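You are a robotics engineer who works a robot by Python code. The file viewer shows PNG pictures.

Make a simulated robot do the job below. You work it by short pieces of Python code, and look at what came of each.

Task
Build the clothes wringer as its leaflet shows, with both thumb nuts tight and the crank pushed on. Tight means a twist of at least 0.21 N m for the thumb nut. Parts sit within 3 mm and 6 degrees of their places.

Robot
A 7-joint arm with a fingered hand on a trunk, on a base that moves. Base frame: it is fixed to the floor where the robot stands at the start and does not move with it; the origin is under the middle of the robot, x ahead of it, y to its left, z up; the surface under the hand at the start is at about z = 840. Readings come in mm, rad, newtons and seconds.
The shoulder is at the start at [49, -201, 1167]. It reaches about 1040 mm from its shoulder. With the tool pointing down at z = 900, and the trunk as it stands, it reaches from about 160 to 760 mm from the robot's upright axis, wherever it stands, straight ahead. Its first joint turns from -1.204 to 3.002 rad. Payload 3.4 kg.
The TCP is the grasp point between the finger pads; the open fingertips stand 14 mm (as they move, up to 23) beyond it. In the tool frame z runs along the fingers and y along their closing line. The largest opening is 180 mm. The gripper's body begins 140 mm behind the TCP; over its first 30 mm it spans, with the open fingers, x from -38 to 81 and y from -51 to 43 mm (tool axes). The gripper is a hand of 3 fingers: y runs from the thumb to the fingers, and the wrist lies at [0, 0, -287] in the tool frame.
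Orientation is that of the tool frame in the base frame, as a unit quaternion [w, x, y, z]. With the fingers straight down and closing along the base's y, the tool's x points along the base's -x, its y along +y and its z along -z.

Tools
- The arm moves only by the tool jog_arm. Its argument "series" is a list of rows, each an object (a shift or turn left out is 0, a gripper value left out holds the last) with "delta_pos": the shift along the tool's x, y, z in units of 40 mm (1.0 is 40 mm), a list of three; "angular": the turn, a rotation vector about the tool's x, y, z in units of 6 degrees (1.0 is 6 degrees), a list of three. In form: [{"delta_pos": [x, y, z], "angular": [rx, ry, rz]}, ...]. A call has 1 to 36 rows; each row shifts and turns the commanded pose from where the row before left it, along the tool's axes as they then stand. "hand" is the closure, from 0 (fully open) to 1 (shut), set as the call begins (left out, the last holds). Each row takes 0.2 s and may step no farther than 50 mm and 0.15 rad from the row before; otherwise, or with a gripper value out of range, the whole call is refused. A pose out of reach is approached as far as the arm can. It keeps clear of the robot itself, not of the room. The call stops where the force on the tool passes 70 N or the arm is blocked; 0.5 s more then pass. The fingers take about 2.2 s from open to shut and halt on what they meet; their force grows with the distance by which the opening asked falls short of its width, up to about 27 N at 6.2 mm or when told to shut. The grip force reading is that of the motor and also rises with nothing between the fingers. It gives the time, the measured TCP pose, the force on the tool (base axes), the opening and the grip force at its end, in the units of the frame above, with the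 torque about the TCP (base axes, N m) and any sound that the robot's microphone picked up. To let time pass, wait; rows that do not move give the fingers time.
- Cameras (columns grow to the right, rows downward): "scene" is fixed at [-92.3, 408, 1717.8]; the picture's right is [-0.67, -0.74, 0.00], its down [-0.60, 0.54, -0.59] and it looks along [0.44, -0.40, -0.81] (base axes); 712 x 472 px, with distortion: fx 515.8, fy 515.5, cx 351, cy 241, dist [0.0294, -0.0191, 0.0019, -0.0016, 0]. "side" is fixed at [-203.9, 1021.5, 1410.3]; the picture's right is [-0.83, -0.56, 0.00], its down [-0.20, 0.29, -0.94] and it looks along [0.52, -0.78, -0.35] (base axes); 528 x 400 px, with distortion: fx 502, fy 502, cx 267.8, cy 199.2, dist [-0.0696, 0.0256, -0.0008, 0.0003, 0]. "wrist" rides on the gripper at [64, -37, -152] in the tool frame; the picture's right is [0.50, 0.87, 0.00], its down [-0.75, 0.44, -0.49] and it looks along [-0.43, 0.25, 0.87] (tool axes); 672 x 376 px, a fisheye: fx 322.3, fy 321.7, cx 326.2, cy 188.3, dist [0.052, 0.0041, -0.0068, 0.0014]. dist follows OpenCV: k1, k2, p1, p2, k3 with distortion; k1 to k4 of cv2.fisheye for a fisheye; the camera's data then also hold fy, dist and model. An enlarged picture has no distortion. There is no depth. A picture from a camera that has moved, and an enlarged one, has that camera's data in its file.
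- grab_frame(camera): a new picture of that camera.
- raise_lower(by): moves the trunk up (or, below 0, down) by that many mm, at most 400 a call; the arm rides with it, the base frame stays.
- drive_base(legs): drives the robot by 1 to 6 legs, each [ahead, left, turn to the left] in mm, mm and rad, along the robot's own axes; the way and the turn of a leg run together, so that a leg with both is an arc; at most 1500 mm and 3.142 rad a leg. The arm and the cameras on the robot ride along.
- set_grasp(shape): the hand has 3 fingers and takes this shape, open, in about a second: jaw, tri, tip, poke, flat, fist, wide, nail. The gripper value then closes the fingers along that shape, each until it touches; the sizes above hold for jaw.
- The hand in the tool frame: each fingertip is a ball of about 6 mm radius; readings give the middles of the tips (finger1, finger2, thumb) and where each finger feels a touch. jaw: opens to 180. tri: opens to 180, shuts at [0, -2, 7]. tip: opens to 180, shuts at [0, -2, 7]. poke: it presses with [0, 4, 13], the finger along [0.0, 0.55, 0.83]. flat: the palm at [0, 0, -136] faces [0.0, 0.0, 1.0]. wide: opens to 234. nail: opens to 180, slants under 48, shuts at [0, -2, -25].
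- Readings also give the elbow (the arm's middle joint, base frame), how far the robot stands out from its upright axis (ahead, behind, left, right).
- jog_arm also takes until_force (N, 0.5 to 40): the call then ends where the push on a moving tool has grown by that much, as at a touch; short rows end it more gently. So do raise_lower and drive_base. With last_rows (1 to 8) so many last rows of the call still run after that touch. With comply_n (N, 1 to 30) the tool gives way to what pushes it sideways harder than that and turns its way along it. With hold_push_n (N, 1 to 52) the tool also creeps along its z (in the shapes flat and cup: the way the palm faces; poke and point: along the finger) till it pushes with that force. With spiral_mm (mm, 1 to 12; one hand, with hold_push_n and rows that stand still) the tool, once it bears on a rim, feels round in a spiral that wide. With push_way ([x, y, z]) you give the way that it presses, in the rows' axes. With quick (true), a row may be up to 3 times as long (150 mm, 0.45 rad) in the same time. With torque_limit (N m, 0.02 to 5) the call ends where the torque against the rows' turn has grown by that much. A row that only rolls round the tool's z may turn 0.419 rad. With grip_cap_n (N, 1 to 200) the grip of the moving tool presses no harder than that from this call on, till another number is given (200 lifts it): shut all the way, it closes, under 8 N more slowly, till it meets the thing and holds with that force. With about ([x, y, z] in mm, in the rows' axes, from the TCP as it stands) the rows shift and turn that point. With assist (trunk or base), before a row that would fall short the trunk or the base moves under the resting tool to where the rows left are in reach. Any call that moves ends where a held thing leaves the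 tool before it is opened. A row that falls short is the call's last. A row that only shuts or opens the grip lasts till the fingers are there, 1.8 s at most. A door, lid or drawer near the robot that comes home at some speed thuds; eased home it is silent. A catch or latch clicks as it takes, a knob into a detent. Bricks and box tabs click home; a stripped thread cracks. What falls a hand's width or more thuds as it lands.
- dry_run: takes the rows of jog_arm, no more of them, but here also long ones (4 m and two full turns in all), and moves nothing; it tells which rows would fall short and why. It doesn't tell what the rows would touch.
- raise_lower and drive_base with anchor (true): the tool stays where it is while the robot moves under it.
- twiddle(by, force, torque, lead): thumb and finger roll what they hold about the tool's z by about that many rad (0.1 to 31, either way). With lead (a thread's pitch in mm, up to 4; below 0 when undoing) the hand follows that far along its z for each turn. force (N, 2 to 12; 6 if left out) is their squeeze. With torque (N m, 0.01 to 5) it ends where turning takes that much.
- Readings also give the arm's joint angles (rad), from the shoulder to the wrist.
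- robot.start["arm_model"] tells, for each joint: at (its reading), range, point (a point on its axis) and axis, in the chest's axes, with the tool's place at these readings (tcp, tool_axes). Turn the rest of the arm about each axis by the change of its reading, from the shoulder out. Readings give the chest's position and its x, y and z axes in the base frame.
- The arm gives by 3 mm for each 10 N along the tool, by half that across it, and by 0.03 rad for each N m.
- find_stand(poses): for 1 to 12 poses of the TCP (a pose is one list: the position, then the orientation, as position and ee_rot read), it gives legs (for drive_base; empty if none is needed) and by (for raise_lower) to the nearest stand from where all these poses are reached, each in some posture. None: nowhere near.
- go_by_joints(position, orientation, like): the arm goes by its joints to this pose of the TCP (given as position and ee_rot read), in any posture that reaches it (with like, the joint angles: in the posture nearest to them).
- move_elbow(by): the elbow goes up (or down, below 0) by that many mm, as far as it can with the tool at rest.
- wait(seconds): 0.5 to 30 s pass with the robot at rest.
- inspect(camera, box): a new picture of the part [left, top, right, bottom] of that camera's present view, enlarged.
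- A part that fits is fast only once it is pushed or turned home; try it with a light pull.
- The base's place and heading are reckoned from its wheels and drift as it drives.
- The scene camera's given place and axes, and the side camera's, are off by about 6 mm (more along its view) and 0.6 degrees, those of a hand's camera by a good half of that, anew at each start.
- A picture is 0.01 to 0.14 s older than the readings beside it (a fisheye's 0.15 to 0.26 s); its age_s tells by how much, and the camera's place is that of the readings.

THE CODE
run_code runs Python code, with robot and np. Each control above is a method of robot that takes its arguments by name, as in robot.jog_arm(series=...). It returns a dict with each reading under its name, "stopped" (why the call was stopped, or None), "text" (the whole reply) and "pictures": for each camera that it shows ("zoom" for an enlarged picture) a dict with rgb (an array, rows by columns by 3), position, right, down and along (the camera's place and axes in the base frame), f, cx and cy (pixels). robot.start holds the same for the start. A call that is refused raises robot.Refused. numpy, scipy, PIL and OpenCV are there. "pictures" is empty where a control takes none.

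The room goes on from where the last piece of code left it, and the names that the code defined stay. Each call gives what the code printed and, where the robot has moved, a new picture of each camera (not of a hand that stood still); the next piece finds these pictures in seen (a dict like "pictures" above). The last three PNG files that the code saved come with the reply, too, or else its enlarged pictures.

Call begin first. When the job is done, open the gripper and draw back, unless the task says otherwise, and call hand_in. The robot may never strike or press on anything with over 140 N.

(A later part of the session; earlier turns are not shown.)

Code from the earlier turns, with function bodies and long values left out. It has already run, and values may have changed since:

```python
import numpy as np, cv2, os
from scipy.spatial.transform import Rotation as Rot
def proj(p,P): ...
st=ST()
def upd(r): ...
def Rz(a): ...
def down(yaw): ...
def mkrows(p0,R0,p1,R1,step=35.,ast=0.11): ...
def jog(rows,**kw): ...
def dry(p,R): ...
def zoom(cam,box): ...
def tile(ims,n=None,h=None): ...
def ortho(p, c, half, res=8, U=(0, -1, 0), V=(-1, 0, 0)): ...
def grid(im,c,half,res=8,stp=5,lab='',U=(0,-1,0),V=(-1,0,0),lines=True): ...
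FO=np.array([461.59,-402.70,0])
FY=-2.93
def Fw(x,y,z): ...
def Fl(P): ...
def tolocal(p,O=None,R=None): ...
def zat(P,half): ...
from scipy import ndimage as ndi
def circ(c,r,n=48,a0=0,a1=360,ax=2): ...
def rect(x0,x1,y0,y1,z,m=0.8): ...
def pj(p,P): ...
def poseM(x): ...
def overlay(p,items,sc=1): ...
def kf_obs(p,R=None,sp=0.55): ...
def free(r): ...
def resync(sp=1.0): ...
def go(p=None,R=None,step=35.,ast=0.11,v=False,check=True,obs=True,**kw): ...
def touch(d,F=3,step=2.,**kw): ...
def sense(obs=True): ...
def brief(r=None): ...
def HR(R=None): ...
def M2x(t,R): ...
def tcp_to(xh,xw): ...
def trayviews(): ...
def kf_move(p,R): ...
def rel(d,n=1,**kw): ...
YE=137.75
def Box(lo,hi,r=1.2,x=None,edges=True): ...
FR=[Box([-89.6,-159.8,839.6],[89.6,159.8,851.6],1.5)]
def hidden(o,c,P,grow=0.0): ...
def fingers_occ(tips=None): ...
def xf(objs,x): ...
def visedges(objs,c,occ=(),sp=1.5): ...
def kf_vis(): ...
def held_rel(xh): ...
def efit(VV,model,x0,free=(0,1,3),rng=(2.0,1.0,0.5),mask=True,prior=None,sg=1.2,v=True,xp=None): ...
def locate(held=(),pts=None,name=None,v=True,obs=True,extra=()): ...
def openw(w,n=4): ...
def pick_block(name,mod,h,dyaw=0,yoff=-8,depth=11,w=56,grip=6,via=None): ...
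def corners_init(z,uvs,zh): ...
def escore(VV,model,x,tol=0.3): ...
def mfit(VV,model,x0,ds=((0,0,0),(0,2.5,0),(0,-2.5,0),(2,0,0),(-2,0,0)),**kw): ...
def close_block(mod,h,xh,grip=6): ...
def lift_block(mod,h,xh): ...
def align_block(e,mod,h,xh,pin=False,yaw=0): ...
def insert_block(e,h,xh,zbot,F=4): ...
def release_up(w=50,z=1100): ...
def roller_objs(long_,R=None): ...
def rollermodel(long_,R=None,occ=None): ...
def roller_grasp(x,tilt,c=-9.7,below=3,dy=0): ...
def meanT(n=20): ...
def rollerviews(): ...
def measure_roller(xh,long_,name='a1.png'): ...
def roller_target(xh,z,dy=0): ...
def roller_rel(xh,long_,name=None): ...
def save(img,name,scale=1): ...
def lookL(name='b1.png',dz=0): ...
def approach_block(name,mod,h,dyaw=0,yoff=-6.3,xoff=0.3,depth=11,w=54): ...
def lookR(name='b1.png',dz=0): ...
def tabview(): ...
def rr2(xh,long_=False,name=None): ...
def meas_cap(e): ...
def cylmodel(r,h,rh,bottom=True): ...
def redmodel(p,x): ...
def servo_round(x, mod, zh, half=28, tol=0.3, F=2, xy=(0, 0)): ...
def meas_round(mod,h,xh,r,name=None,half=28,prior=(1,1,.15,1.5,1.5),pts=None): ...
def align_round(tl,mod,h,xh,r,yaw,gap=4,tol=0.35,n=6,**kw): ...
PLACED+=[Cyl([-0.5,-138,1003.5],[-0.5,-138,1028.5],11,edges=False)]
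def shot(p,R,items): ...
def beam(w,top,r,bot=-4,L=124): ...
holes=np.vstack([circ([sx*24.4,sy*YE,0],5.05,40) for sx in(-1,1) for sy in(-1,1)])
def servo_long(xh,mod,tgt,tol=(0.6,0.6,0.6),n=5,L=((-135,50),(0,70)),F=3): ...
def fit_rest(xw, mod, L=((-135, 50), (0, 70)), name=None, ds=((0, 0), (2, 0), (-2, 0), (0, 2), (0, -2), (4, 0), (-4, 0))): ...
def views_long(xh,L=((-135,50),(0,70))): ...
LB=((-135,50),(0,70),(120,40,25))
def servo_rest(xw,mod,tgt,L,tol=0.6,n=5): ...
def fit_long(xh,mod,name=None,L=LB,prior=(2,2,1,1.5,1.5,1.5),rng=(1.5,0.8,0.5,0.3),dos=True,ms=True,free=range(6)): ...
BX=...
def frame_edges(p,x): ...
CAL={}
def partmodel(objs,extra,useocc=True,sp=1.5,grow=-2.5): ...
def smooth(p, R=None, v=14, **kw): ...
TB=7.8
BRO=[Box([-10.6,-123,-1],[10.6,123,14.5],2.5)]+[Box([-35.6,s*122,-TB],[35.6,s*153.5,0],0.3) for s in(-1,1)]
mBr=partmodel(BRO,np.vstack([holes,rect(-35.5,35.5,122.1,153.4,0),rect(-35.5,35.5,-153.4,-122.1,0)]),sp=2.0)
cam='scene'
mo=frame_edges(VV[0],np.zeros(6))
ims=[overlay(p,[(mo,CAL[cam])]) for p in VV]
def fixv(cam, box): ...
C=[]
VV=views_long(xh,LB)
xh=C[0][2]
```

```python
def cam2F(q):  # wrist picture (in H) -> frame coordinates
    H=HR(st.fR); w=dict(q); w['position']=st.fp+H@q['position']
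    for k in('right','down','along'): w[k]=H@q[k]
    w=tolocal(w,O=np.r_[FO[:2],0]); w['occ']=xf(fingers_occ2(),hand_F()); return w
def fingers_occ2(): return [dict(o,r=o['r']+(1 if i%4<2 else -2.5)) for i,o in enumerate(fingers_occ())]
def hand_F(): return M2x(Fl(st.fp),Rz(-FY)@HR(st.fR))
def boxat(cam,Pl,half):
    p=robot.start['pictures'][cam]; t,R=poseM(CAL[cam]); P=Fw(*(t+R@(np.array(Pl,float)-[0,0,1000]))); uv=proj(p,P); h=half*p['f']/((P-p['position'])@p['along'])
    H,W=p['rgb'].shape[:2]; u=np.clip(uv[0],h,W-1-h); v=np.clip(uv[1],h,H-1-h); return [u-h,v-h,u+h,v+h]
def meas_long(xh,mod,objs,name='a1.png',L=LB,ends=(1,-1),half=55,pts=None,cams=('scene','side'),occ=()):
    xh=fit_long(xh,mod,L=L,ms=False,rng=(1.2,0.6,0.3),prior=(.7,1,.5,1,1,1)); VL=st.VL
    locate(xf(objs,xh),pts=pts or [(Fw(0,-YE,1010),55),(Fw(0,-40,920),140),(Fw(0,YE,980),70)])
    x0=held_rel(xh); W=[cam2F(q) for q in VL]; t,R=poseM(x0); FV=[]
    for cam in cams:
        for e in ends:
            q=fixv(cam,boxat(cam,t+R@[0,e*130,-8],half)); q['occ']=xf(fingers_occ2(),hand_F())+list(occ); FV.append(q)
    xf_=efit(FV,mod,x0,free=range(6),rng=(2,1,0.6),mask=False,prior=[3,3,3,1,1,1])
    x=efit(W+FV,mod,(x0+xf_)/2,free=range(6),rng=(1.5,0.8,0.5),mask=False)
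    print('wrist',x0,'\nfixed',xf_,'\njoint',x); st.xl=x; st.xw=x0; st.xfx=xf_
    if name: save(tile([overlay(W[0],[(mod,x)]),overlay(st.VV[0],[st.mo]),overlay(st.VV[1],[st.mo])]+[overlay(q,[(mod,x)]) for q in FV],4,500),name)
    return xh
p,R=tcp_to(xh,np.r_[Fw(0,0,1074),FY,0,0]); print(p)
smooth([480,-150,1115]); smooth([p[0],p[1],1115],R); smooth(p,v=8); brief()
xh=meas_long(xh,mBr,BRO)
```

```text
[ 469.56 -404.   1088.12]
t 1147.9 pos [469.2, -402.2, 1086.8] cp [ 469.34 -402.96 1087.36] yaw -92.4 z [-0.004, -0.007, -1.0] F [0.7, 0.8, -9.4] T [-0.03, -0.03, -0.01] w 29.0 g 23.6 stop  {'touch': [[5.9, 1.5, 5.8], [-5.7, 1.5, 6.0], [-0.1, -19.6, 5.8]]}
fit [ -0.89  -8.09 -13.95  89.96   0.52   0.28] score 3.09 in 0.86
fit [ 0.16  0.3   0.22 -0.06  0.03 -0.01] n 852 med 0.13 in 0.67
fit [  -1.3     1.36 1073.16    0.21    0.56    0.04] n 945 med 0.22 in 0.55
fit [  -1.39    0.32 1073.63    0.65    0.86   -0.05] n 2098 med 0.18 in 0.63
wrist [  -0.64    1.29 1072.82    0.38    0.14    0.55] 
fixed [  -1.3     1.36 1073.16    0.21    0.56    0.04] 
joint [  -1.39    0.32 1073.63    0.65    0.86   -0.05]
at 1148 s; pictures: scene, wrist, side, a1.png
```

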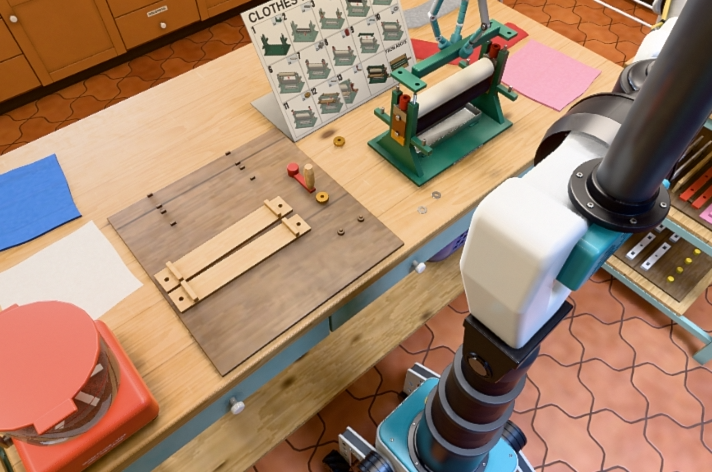

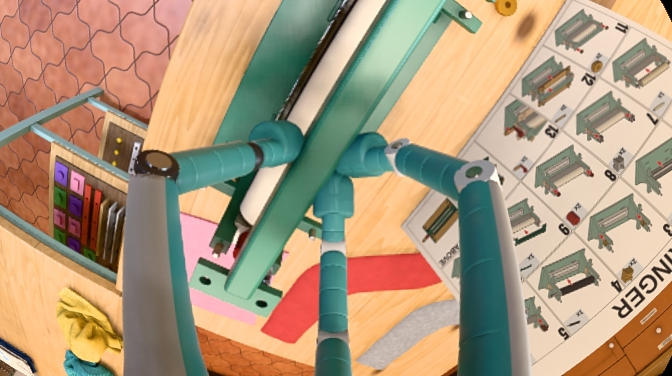

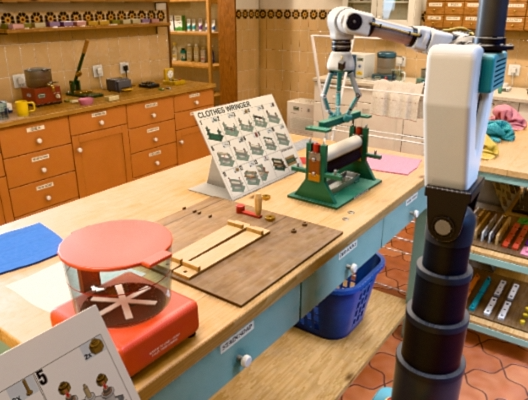

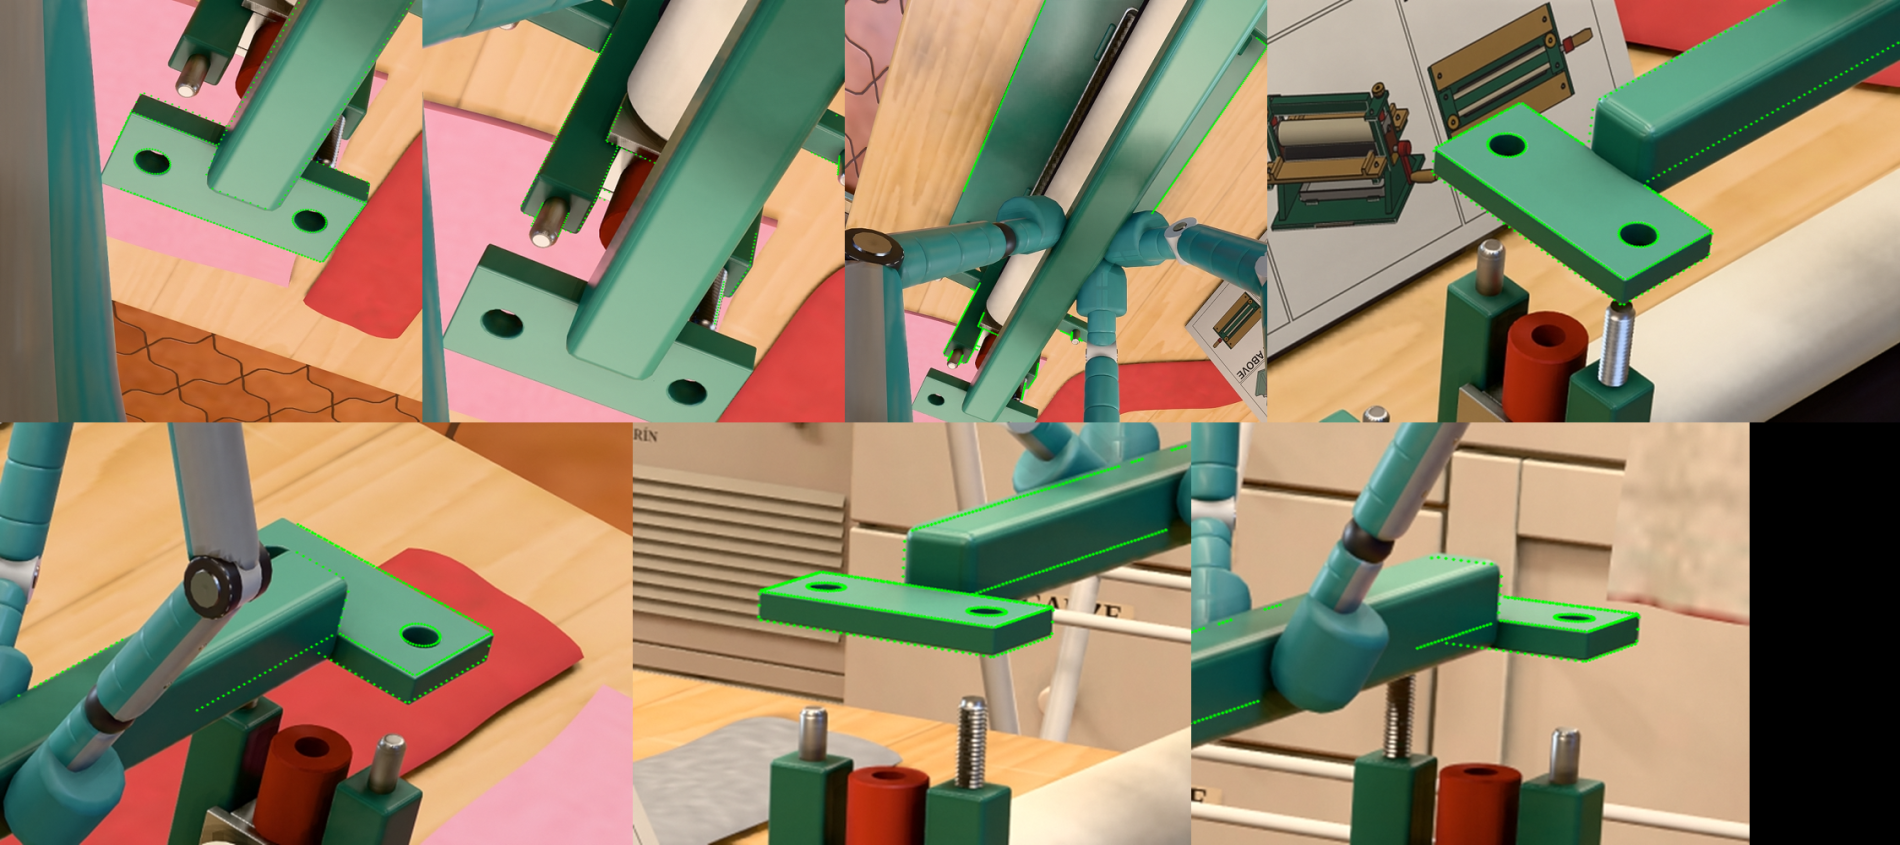

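```python
BRO=[Box([-10.5,-122,-TB],[10.5,122,14.5],2.5)]+[Box([-35.6,s*122,-TB],[35.6,s*153.5,0],0.3) for s in(-1,1)]
mBr=partmodel(BRO,np.vstack([holes,rect(-35.5,35.5,122.1,153.4,0),rect(-35.5,35.5,-153.4,-122.1,0)]),sp=2.0)
xh=meas_long(xh,mBr,BRO,name=None)
def correct_long(x,tgt,gain=1.0,dz=0,rot=True):
    # move so that the part at x (frame coordinates) comes to tgt
    t,R=poseM(x); tt,Rt=poseM(np.array(tgt,float)); dR=Rot.from_rotvec(Rot.from_matrix(Rt@R.T).as_rotvec()*(gain if rot else 0)).as_matrix()
    P=Fl(st.fp); Pn=t+(tt-t)*gain+dR@(P-t); d=Rz(FY)@(Pn-P)
    return st.cp+d+[0,0,dz], Rz(FY)@dR@Rz(-FY)@st.cR
x=st.xl; p,R=correct_long(x,[0,0,1063,0,0,0]); smooth(p,R,v=3); xh=meas_long(xh,mBr,BRO)
```

```text
fit [ -0.79  -8.15 -13.77  89.96   0.62   0.37] score 3.24 in 0.89
fit [-0.06  0.21  0.29 -0.05  0.01 -0.01] n 851 med 0.13 in 0.67
fit [  -1.72    0.67 1073.76    0.58    0.88    0.05] n 1525 med 0.20 in 0.58
fit [  -1.27    0.13 1073.63    0.64    0.81   -0.12] n 2305 med 0.17 in 0.64
wrist [  -0.59    0.97 1072.95    0.38    0.23    0.6 ] 
fixed [  -1.72    0.67 1073.76    0.58    0.88    0.05] 
joint [  -1.27    0.13 1073.63    0.64    0.81   -0.12]
fit [ -0.69  -8.21 -13.66  90.03   0.68   0.35] score 3.24 in 0.91
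fit [-0.27  0.03  0.36 -0.16  0.09 -0.  ] n 861 med 0.14 in 0.71
fit [  -0.72    0.52 1064.1     0.21    0.4    -0.04] n 1538 med 0.19 in 0.59
fit [  -0.38    0.31 1064.06    0.31    0.37   -0.09] n 2329 med 0.18 in 0.64
wrist [   0.27    0.84 1063.22    0.06   -0.22    0.45] 
fixed [  -0.72    0.52 1064.1     0.21    0.4    -0.04] 
joint [  -0.38    0.31 1064.06    0.31    0.37   -0.09]
at 1151 s; pictures: scene, wrist, side, a1.png
```

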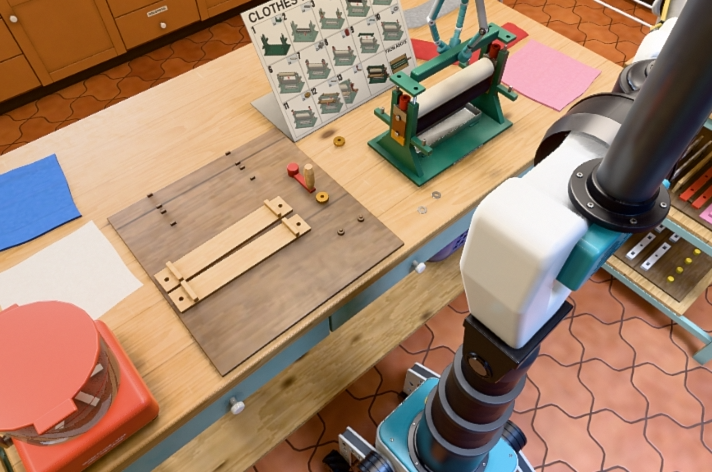

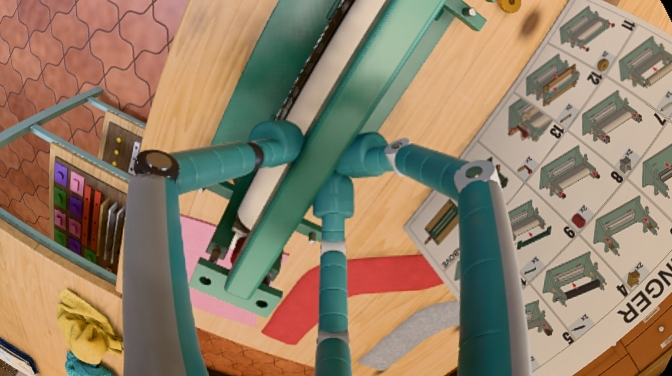

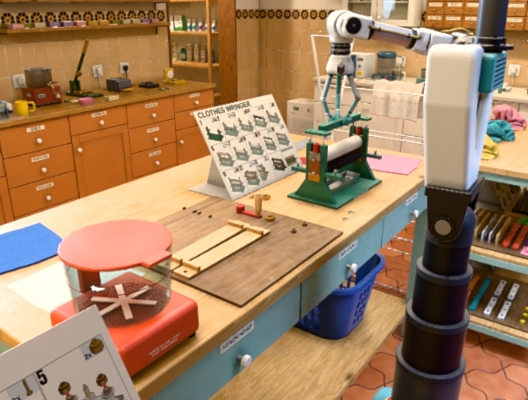

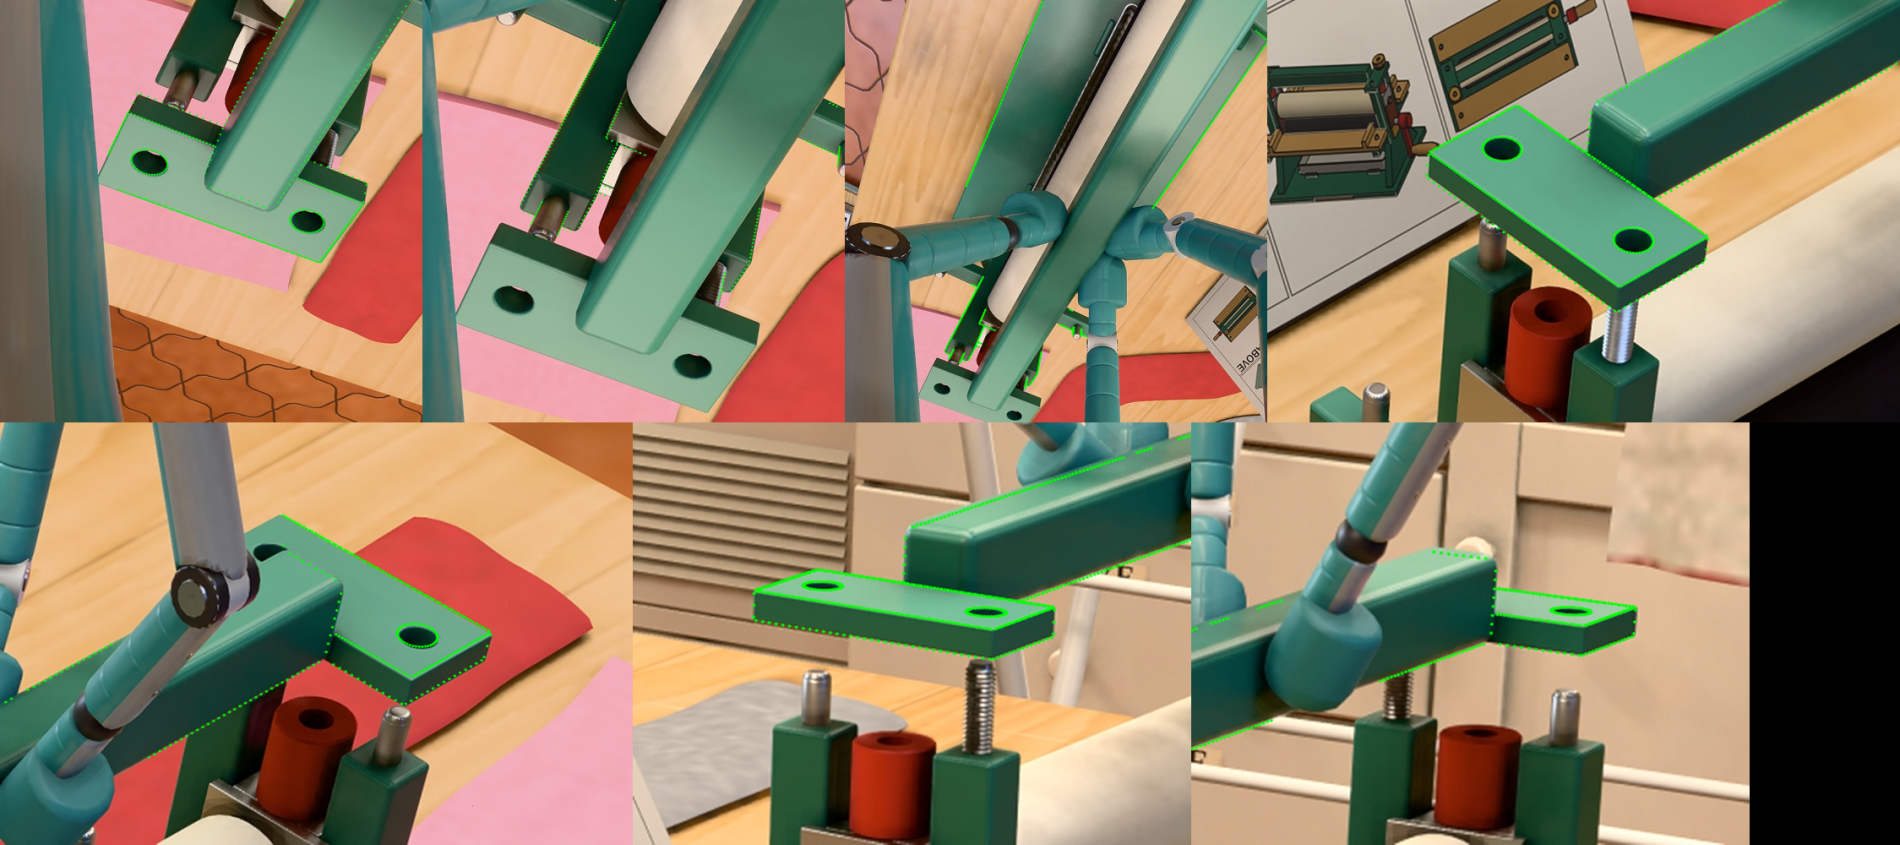

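```python
x=(st.xl*2+st.xw+st.xfx)/4; p,R=correct_long(x,[0,0,1061,0,0,0]); smooth(p,R,v=3); xh=meas_long(xh,mBr,BRO,name=None)
x=(st.xl*2+st.xw+st.xfx)/4; print(x)
if abs(x[0])+abs(x[3])*2.4<1.0 and abs(x[1])<0.8:
    r=touch([0,0,-8],2.5,0.8); sense(obs=False); brief(); xh=meas_long(xh,mBr,BRO)
```

```text
fit [ -0.64  -8.22 -13.61  89.97   0.78   0.32] score 3.27 in 0.90
fit [ 0.42  0.51  0.36 -0.12  0.09 -0.05] n 853 med 0.14 in 0.75
fit [  -0.27   -0.29 1060.76   -0.2    -0.09   -0.13] n 1546 med 0.22 in 0.53
fit [  -0.01   -0.49 1060.78   -0.15   -0.13   -0.16] n 2325 med 0.18 in 0.60
wrist [   0.59   -0.26 1060.19   -0.38   -0.46    0.26] 
fixed [  -0.27   -0.29 1060.76   -0.2    -0.09   -0.13] 
joint [  -0.01   -0.49 1060.78   -0.15   -0.13   -0.16]
[   0.08   -0.38 1060.63   -0.22   -0.2    -0.05]
t 1155.2 pos [469.6, -404.9, 1065.6] cp [ 470.34 -403.77 1066.02] yaw -93.4 z [0.001, -0.021, -1.0] F [0.09, 0.53, -8.73] T [0.03, -0.06, -0.02] w 28.9 g 23.7 stop  {'touch': [[6.0, 2.2, 5.9], [-6.3, 1.7, 6.3], [0.6, -19.4, 5.8]]}
fit [ -0.62  -8.28 -13.56  90.05   0.68   0.33] score 3.23 in 0.89
fit [-0.03 -0.26  0.22 -0.1   0.05 -0.03] n 806 med 0.11 in 0.69
fit [  -0.23   -0.2  1053.05   -0.16   -0.15   -0.19] n 1552 med 0.18 in 0.60
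fit [   0.12   -0.49 1053.04   -0.09   -0.21   -0.27] n 2324 med 0.17 in 0.62
wrist [   0.71   -0.44 1052.39   -0.32   -0.54    0.32] 
fixed [  -0.23   -0.2  1053.05   -0.16   -0.15   -0.19] 
joint [   0.12   -0.49 1053.04   -0.09   -0.21   -0.27]
at 1156 s; pictures: scene, wrist, side, a1.png
```

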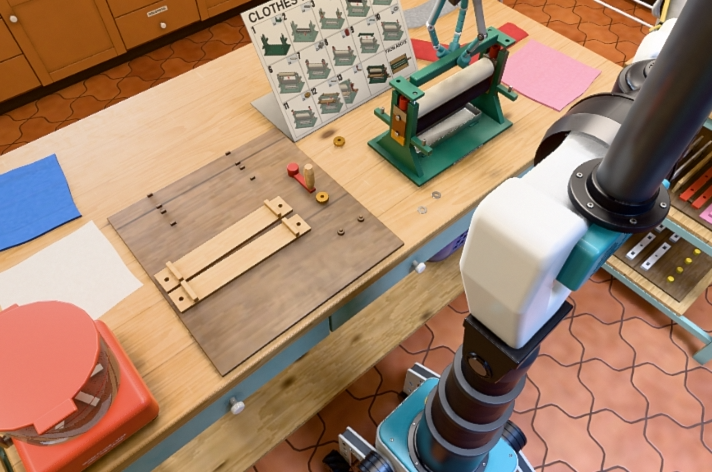

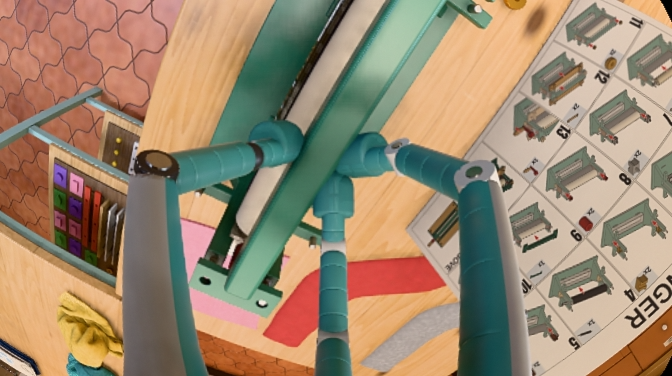

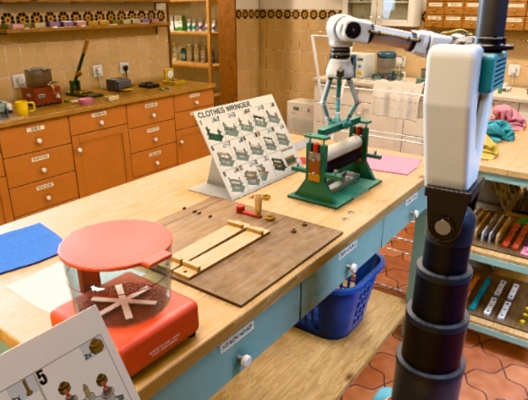

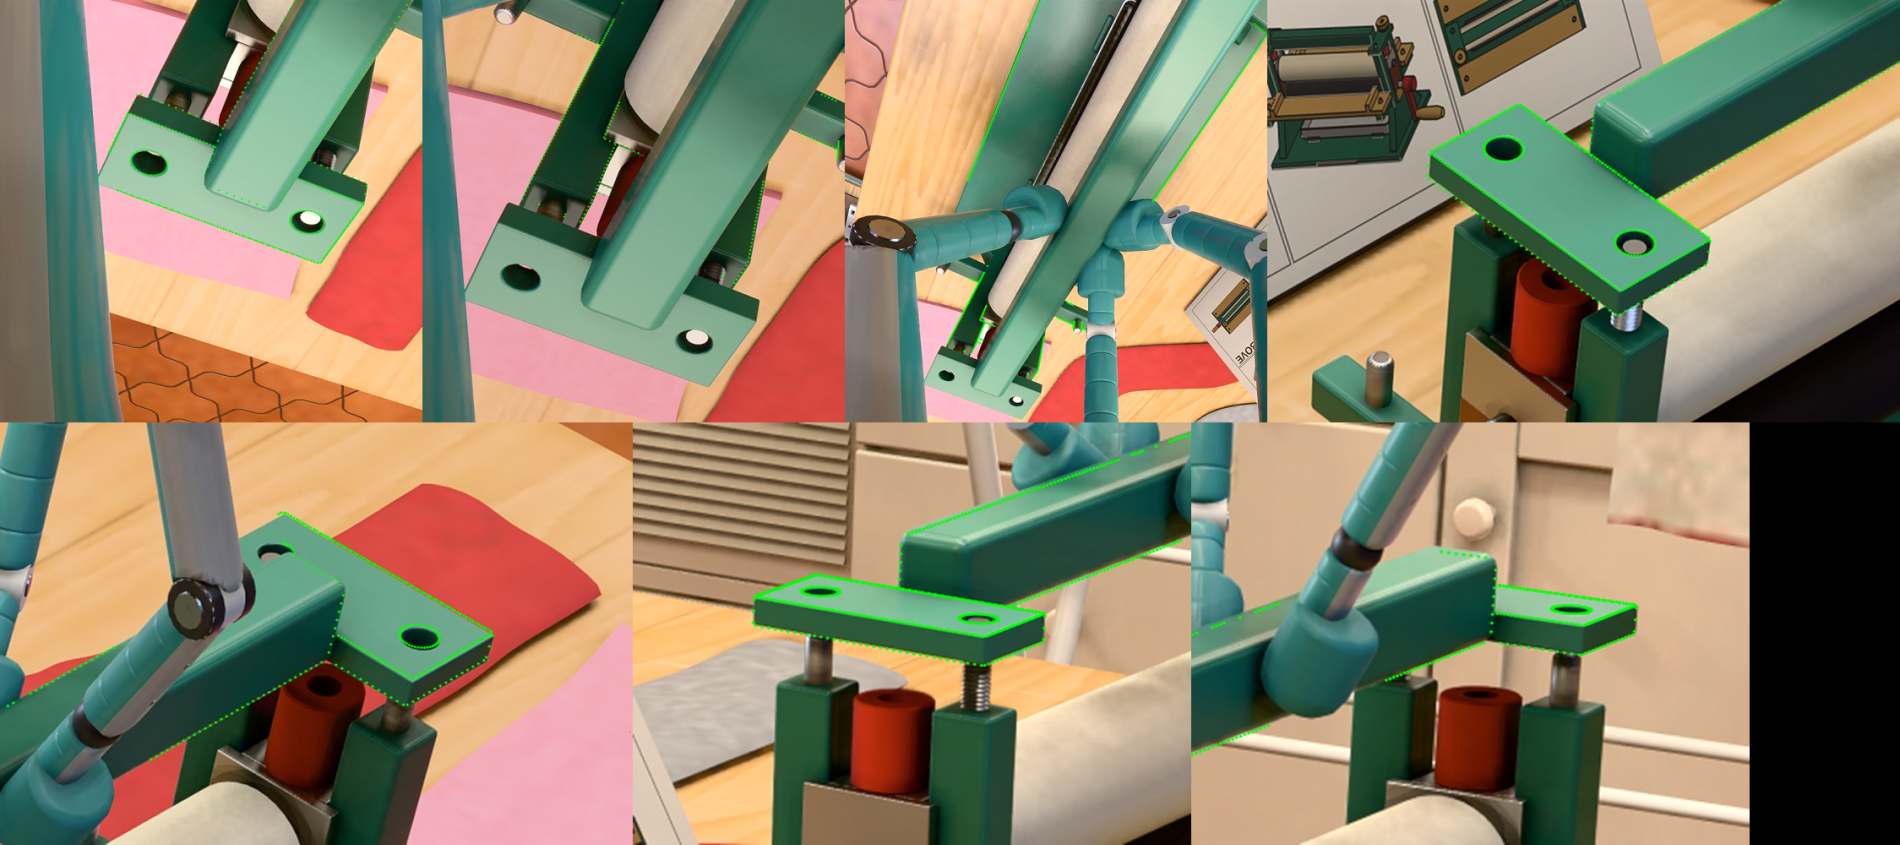

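```python
r=touch([0,0.2,-22],6,1.0); sense(obs=False); brief(); xh=meas_long(xh,mBr,BRO)
```

```text
t 1161.1 pos [470.3, -403.4, 1049.4] cp [ 470.51 -403.82 1049.4 ] yaw -93.4 z [0.001, -0.021, -1.0] F [0.55, 0.15, -6.41] T [0.02, -0.08, 0.02] w 28.7 g 23.8 stop  {'touch': [[5.7, 1.6, 6.5], [-6.3, 2.3, 6.1], [0.0, -19.6, 6.4]]}
fit [ -0.67  -8.27 -13.55  90.2    0.82   0.36] score 3.16 in 0.87
fit [-0.32  0.41  0.25 -0.13  0.03  0.01] n 811 med 0.14 in 0.69
fit [   0.04   -0.78 1035.99    0.07   -0.03   -0.24] n 1538 med 0.22 in 0.56
fit [  -0.1    -0.71 1036.03    0.03   -0.03   -0.22] n 2327 med 0.18 in 0.65
wrist [   0.44   -0.22 1035.24   -0.21   -0.46    0.34] 
fixed [   0.04   -0.78 1035.99    0.07   -0.03   -0.24] 
joint [  -0.1    -0.71 1036.03    0.03   -0.03   -0.22]
at 1162 s; pictures: scene, wrist, side, a1.png
```

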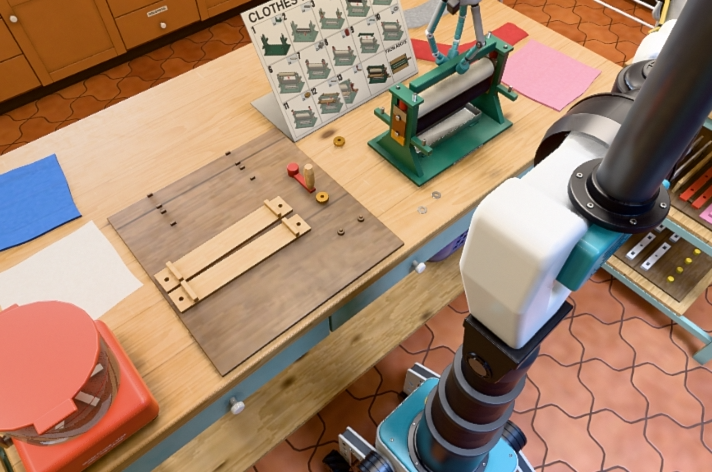

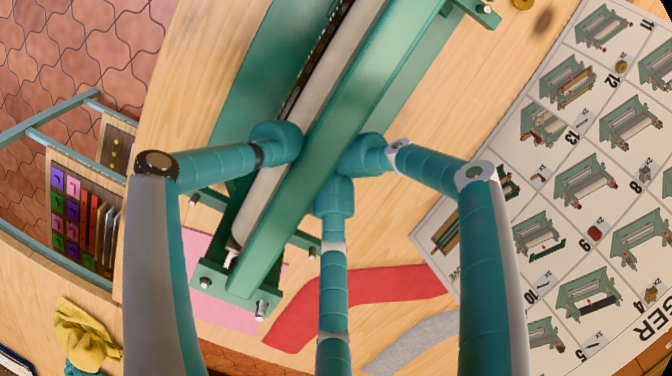

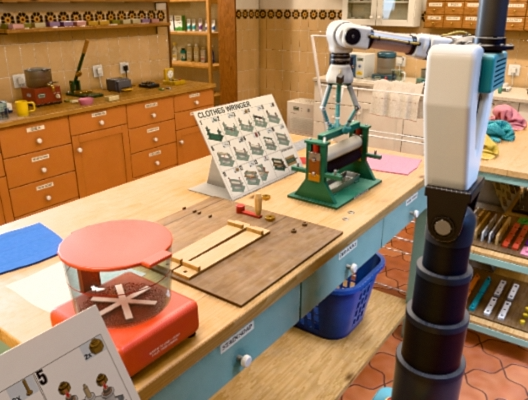

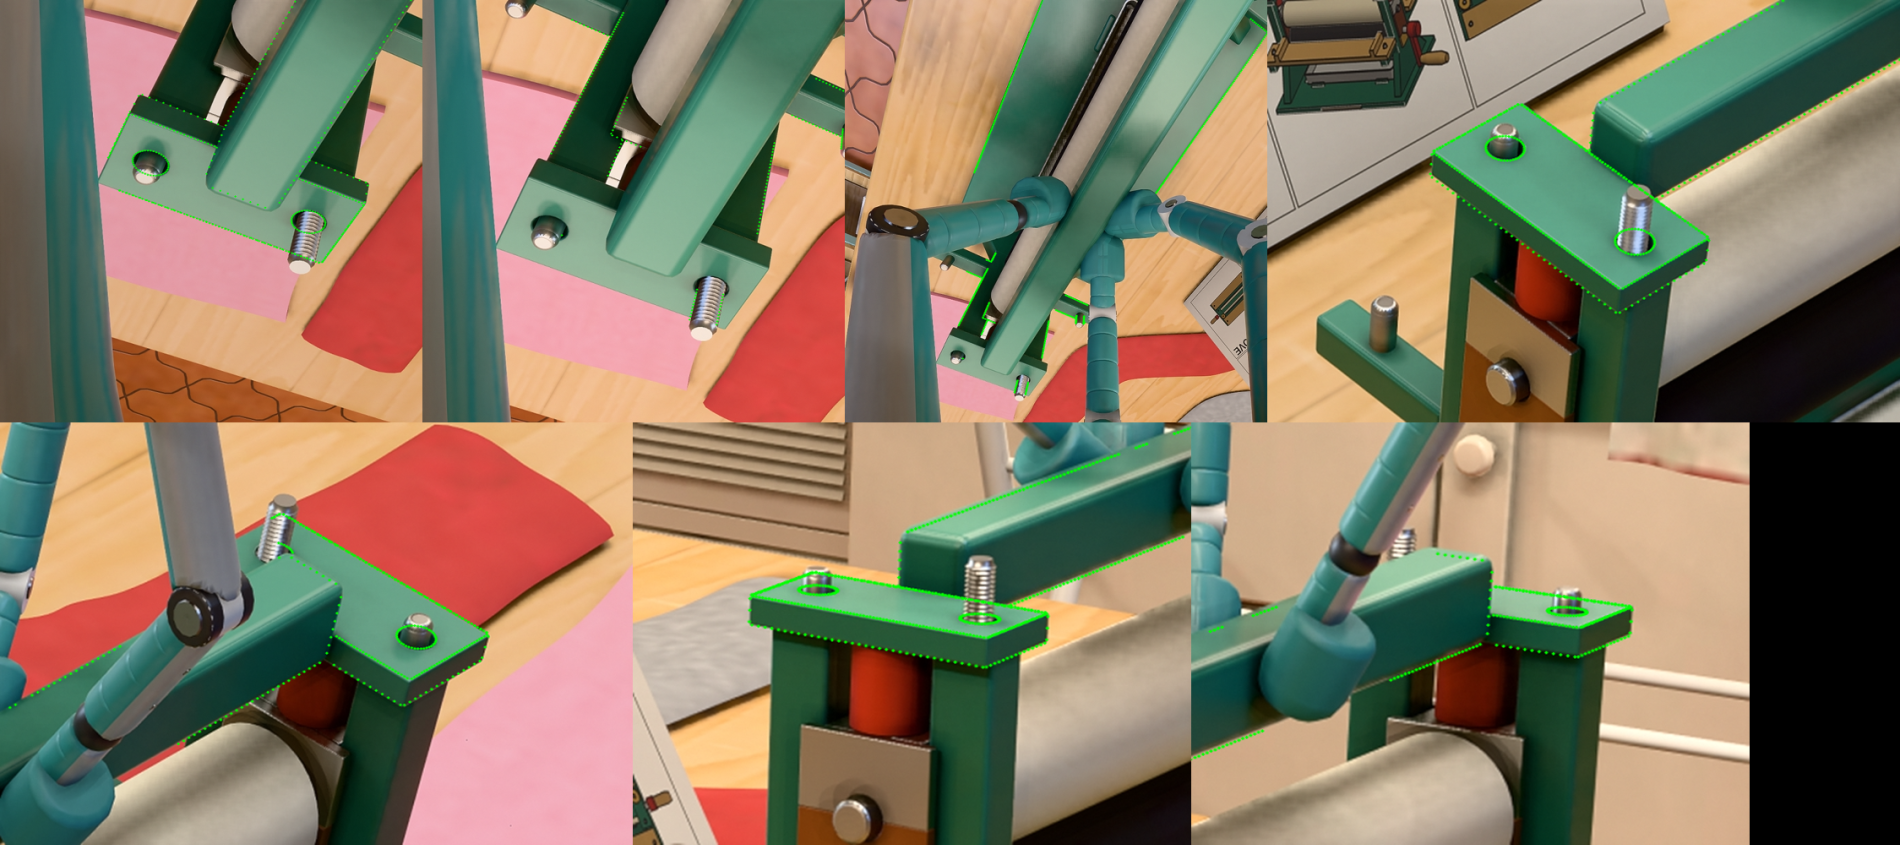

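```python
rel([0,0,-1.8]); release_up(w=50,z=1110); brief()
xBR=np.array([-0.1,-0.6,1036.0,0,0,0]); PLACED+=xf(BRO,xBR)
go(R=down(-92.9))
go([420,-150,1110]); sense(); print(st.r['joint angles'],st.r['elbow'],st.r['chest'] if 'chest' in st.r else st.r.keys())
print(st.r['text'])
save(tile([zoom('scene',[405,180,455,225])['rgb'],zoom('side',[335,198,365,228])['rgb']],2,700),'a1.png')
```

```text
t 1167.3 pos [470.4, -404.6, 1111.0] cp [ 470.34 -404.26 1110.8 ] yaw -93.4 z [0.001, -0.021, -1.0] F [0.5, 0.3, 0.2] T [-0.01, -0.01, 0.0] w 50.2 g 0.1 stop  {}
[1.607, 0.883, -1.267, 2.347, 1.805, -1.792, 1.543] [295.8, -478.7, 1316.1] dict_keys(['stopped', 'text', 'clock', 'position', 'ee_rot', 'contact_force', 'mean force', 'wrist_torque', 'width', 'finger_force', 'shape', 'fingertips', 'joint angles', 'elbow', 'trunk travel left (down, up)', 'robot x, y, heading', 'stands out', 'chest position', 'chest axes', 'pictures'])
clock: 1170.7
position: [419.3, -147.8, 1108.2]
ee_rot: [0.001, 0.724, 0.689, 0.001]
contact_force: [0.0, 0.0, 0.4]
mean force: [-0.36, 0.25, -0.09]
wrist_torque: [0.02, -0.01, 0.0]
width: 50.2
finger_force: 0.1
shape: jaw
fingertips: [[27.6, 16.0, 6.5], [-26.4, 16.0, 7.0], [-0.2, -31.1, 7.3]]
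joint angles: [1.607, 0.883, -1.267, 2.347, 1.805, -1.792, 1.543]
elbow: [295.8, -478.7, 1316.1]
trunk travel left (down, up): [-405.0, 138.0]
robot x, y, heading: [-1.5, -2.5, 0.001]
stands out: [468.0, 256.0, 239.0, 561.0]
chest position: [6.9, -5.7, 1298.1]
chest axes: [[0.9999, 0.0001, -0.0161], [0.0, 1.0, 0.0044], [0.0161, -0.0044, 0.9999]]
at 1171 s; pictures: scene, wrist, side, a1.png
```

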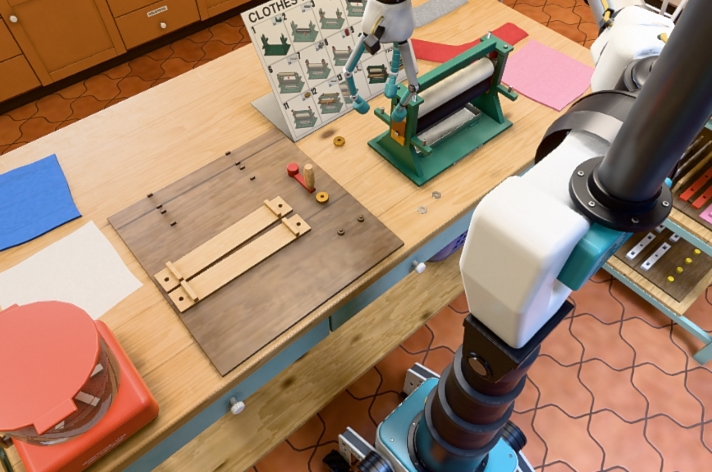

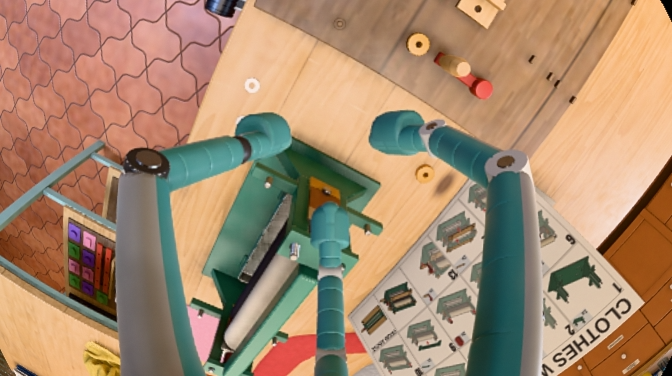

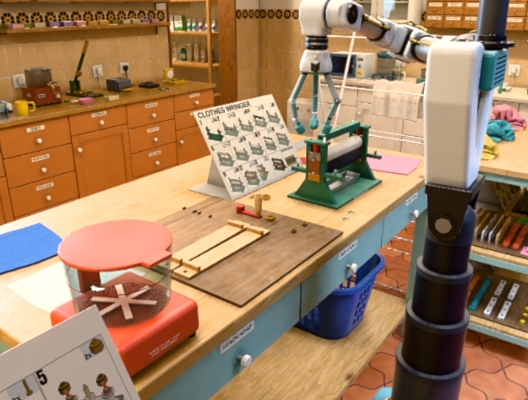

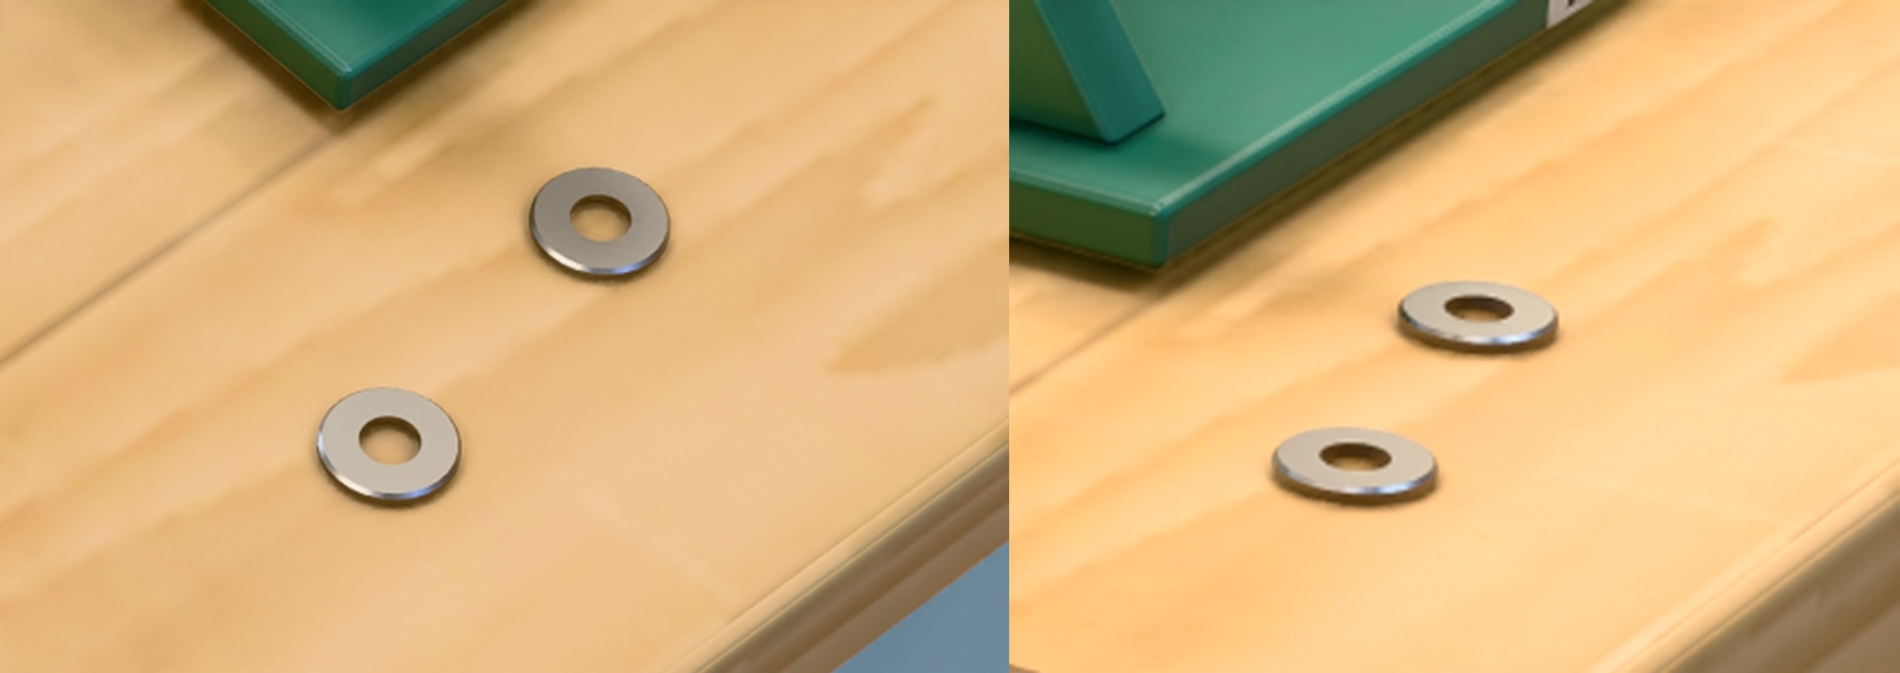

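```python
r=upd(robot.raise_lower(by=110)); resync(); brief(); print(r['trunk travel left (down, up)'],r['joint angles'])
go([400,-120,1000],down(-92.9)); print(st.r['joint angles'],st.r['elbow'])
r=upd(robot.set_grasp(shape='nail')); print(r['fingertips'],r['width']); openw(31,10); print(st.r['fingertips'],st.r['width'])
print(dry([333,-200,900],down(-92.9)))
save(tile([zoom('side',[250,90,370,210])['rgb']],1,800),'a1.png')
```

```text
t 1172.6 pos [419.9, -148.9, 1217.5] cp [ 419.9 -148.9 1217.5] yaw -92.8 z [0.001, -0.001, -1.0] F [-0.1, 0.4, -0.5] T [-0.03, 0.03, -0.01] w 50.2 g 0.1 stop  {}
[-515.0, 28.0] [1.44, 0.845, -1.101, 2.34, 1.765, -1.901, 1.555]
[1.143, 0.829, -1.522, 2.349, 1.175, -1.588, 1.56] [280.0, -462.8, 1297.8]
[[82.4, 48.0, 7.2], [-82.5, 47.6, 7.3], [-0.5, -96.0, 7.1]] 179.0
[[18.7, 10.9, -25.2], [-19.4, 11.1, -23.7], [-0.7, -21.7, -25.3]] 30.6
every row is in reach
fingertips at the last pose, as now bent (base frame): [[346.0, -182.0, 925.0], [344.0, -220.0, 924.0], [312.0, -199.0, 925.0]]
at 1180 s; pictures: scene, wrist, side, a1.png
```

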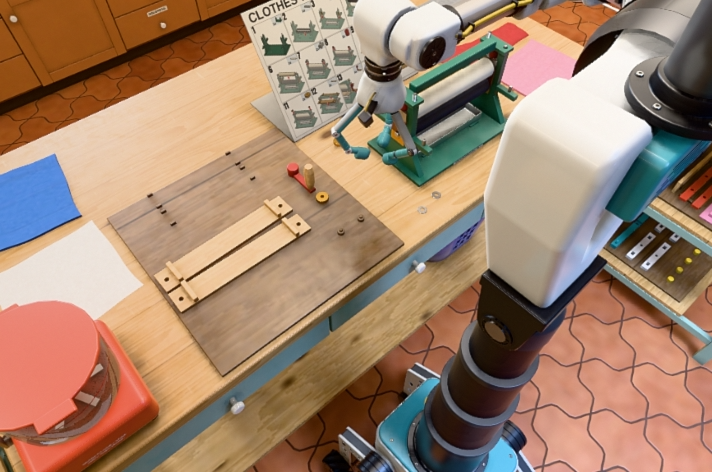

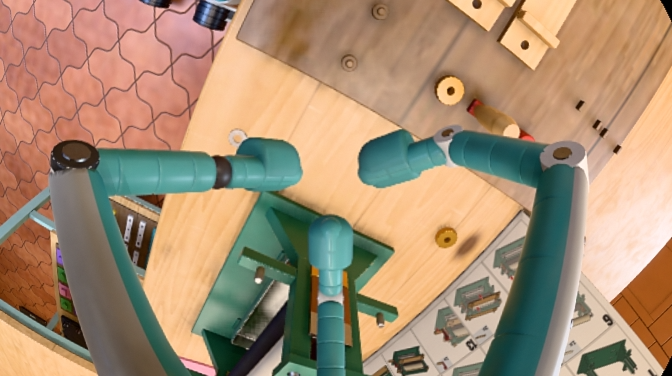

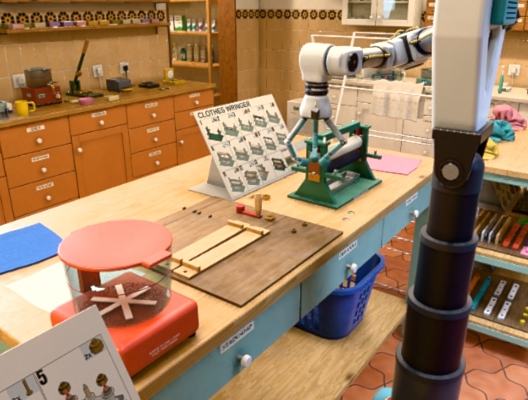

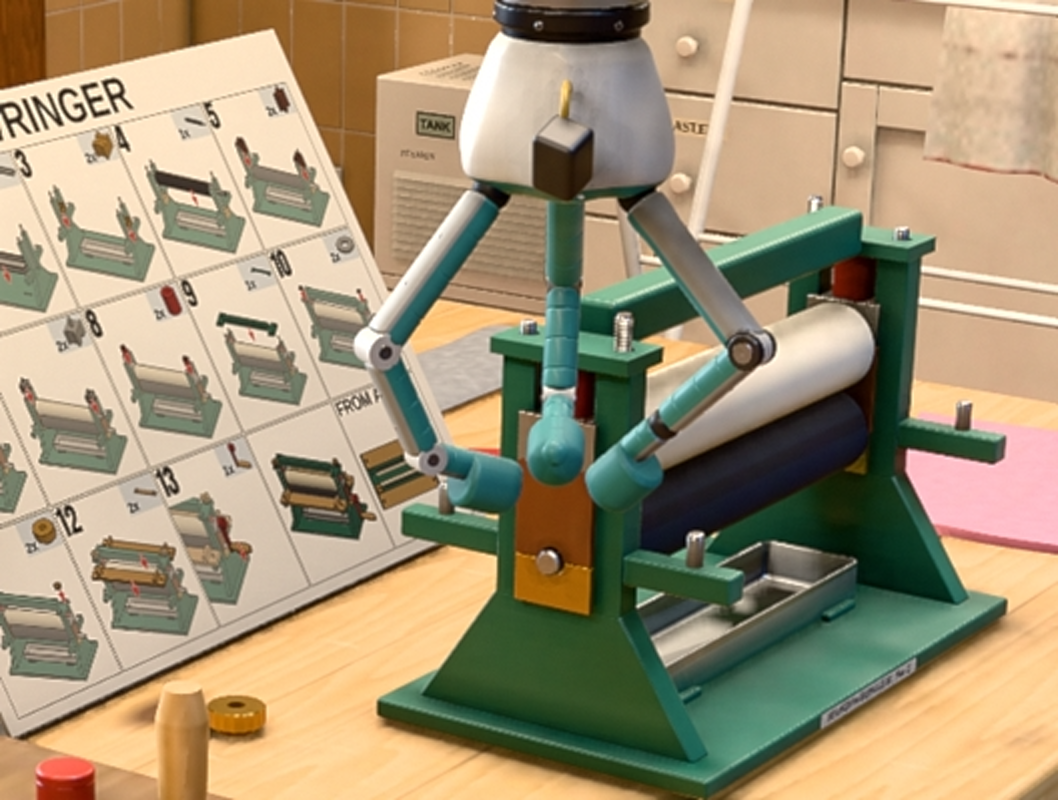

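```python
go([390,-100,980],down(-57)); go(R=down(-22)); go([350,-170,900],step=25); go([333,-200,860],step=15); sense(); print(st.r['joint angles'])
def washmodel(p,x):
    t,R=poseM(x); c=R.T@(p['position']-t); a=np.degrees(np.arctan2(c[1],c[0]))
    return np.vstack([circ([0,0,0],RH,40),circ([0,0,-0.7],RW,40,a+95,a+265)])
RH,RW=4.5,10.3
x=np.array([333,-200,842.1,0,0,0.]); z=zat(x[:3],18)
x=mfit([z],washmodel,x,free=(0,1),rng=(2,1,0.5),ds=[(a,b,0) for a in(-3,0,3) for b in(-3,0,3)])
save(tile([overlay(z,[(washmodel,x)]),grid(ortho(z,x[:3],14,24),x[:3],14,24,stp=1)],2,700),'a1.png')
```

```text
[0.986, 1.021, -1.838, 2.304, 0.796, -1.26, 0.271]
mfit [ 332.9  -198.29  842.1     0.      0.      0.  ] score 10.1 in 0.88
at 1186 s; pictures: scene, wrist, side, a1.png
```

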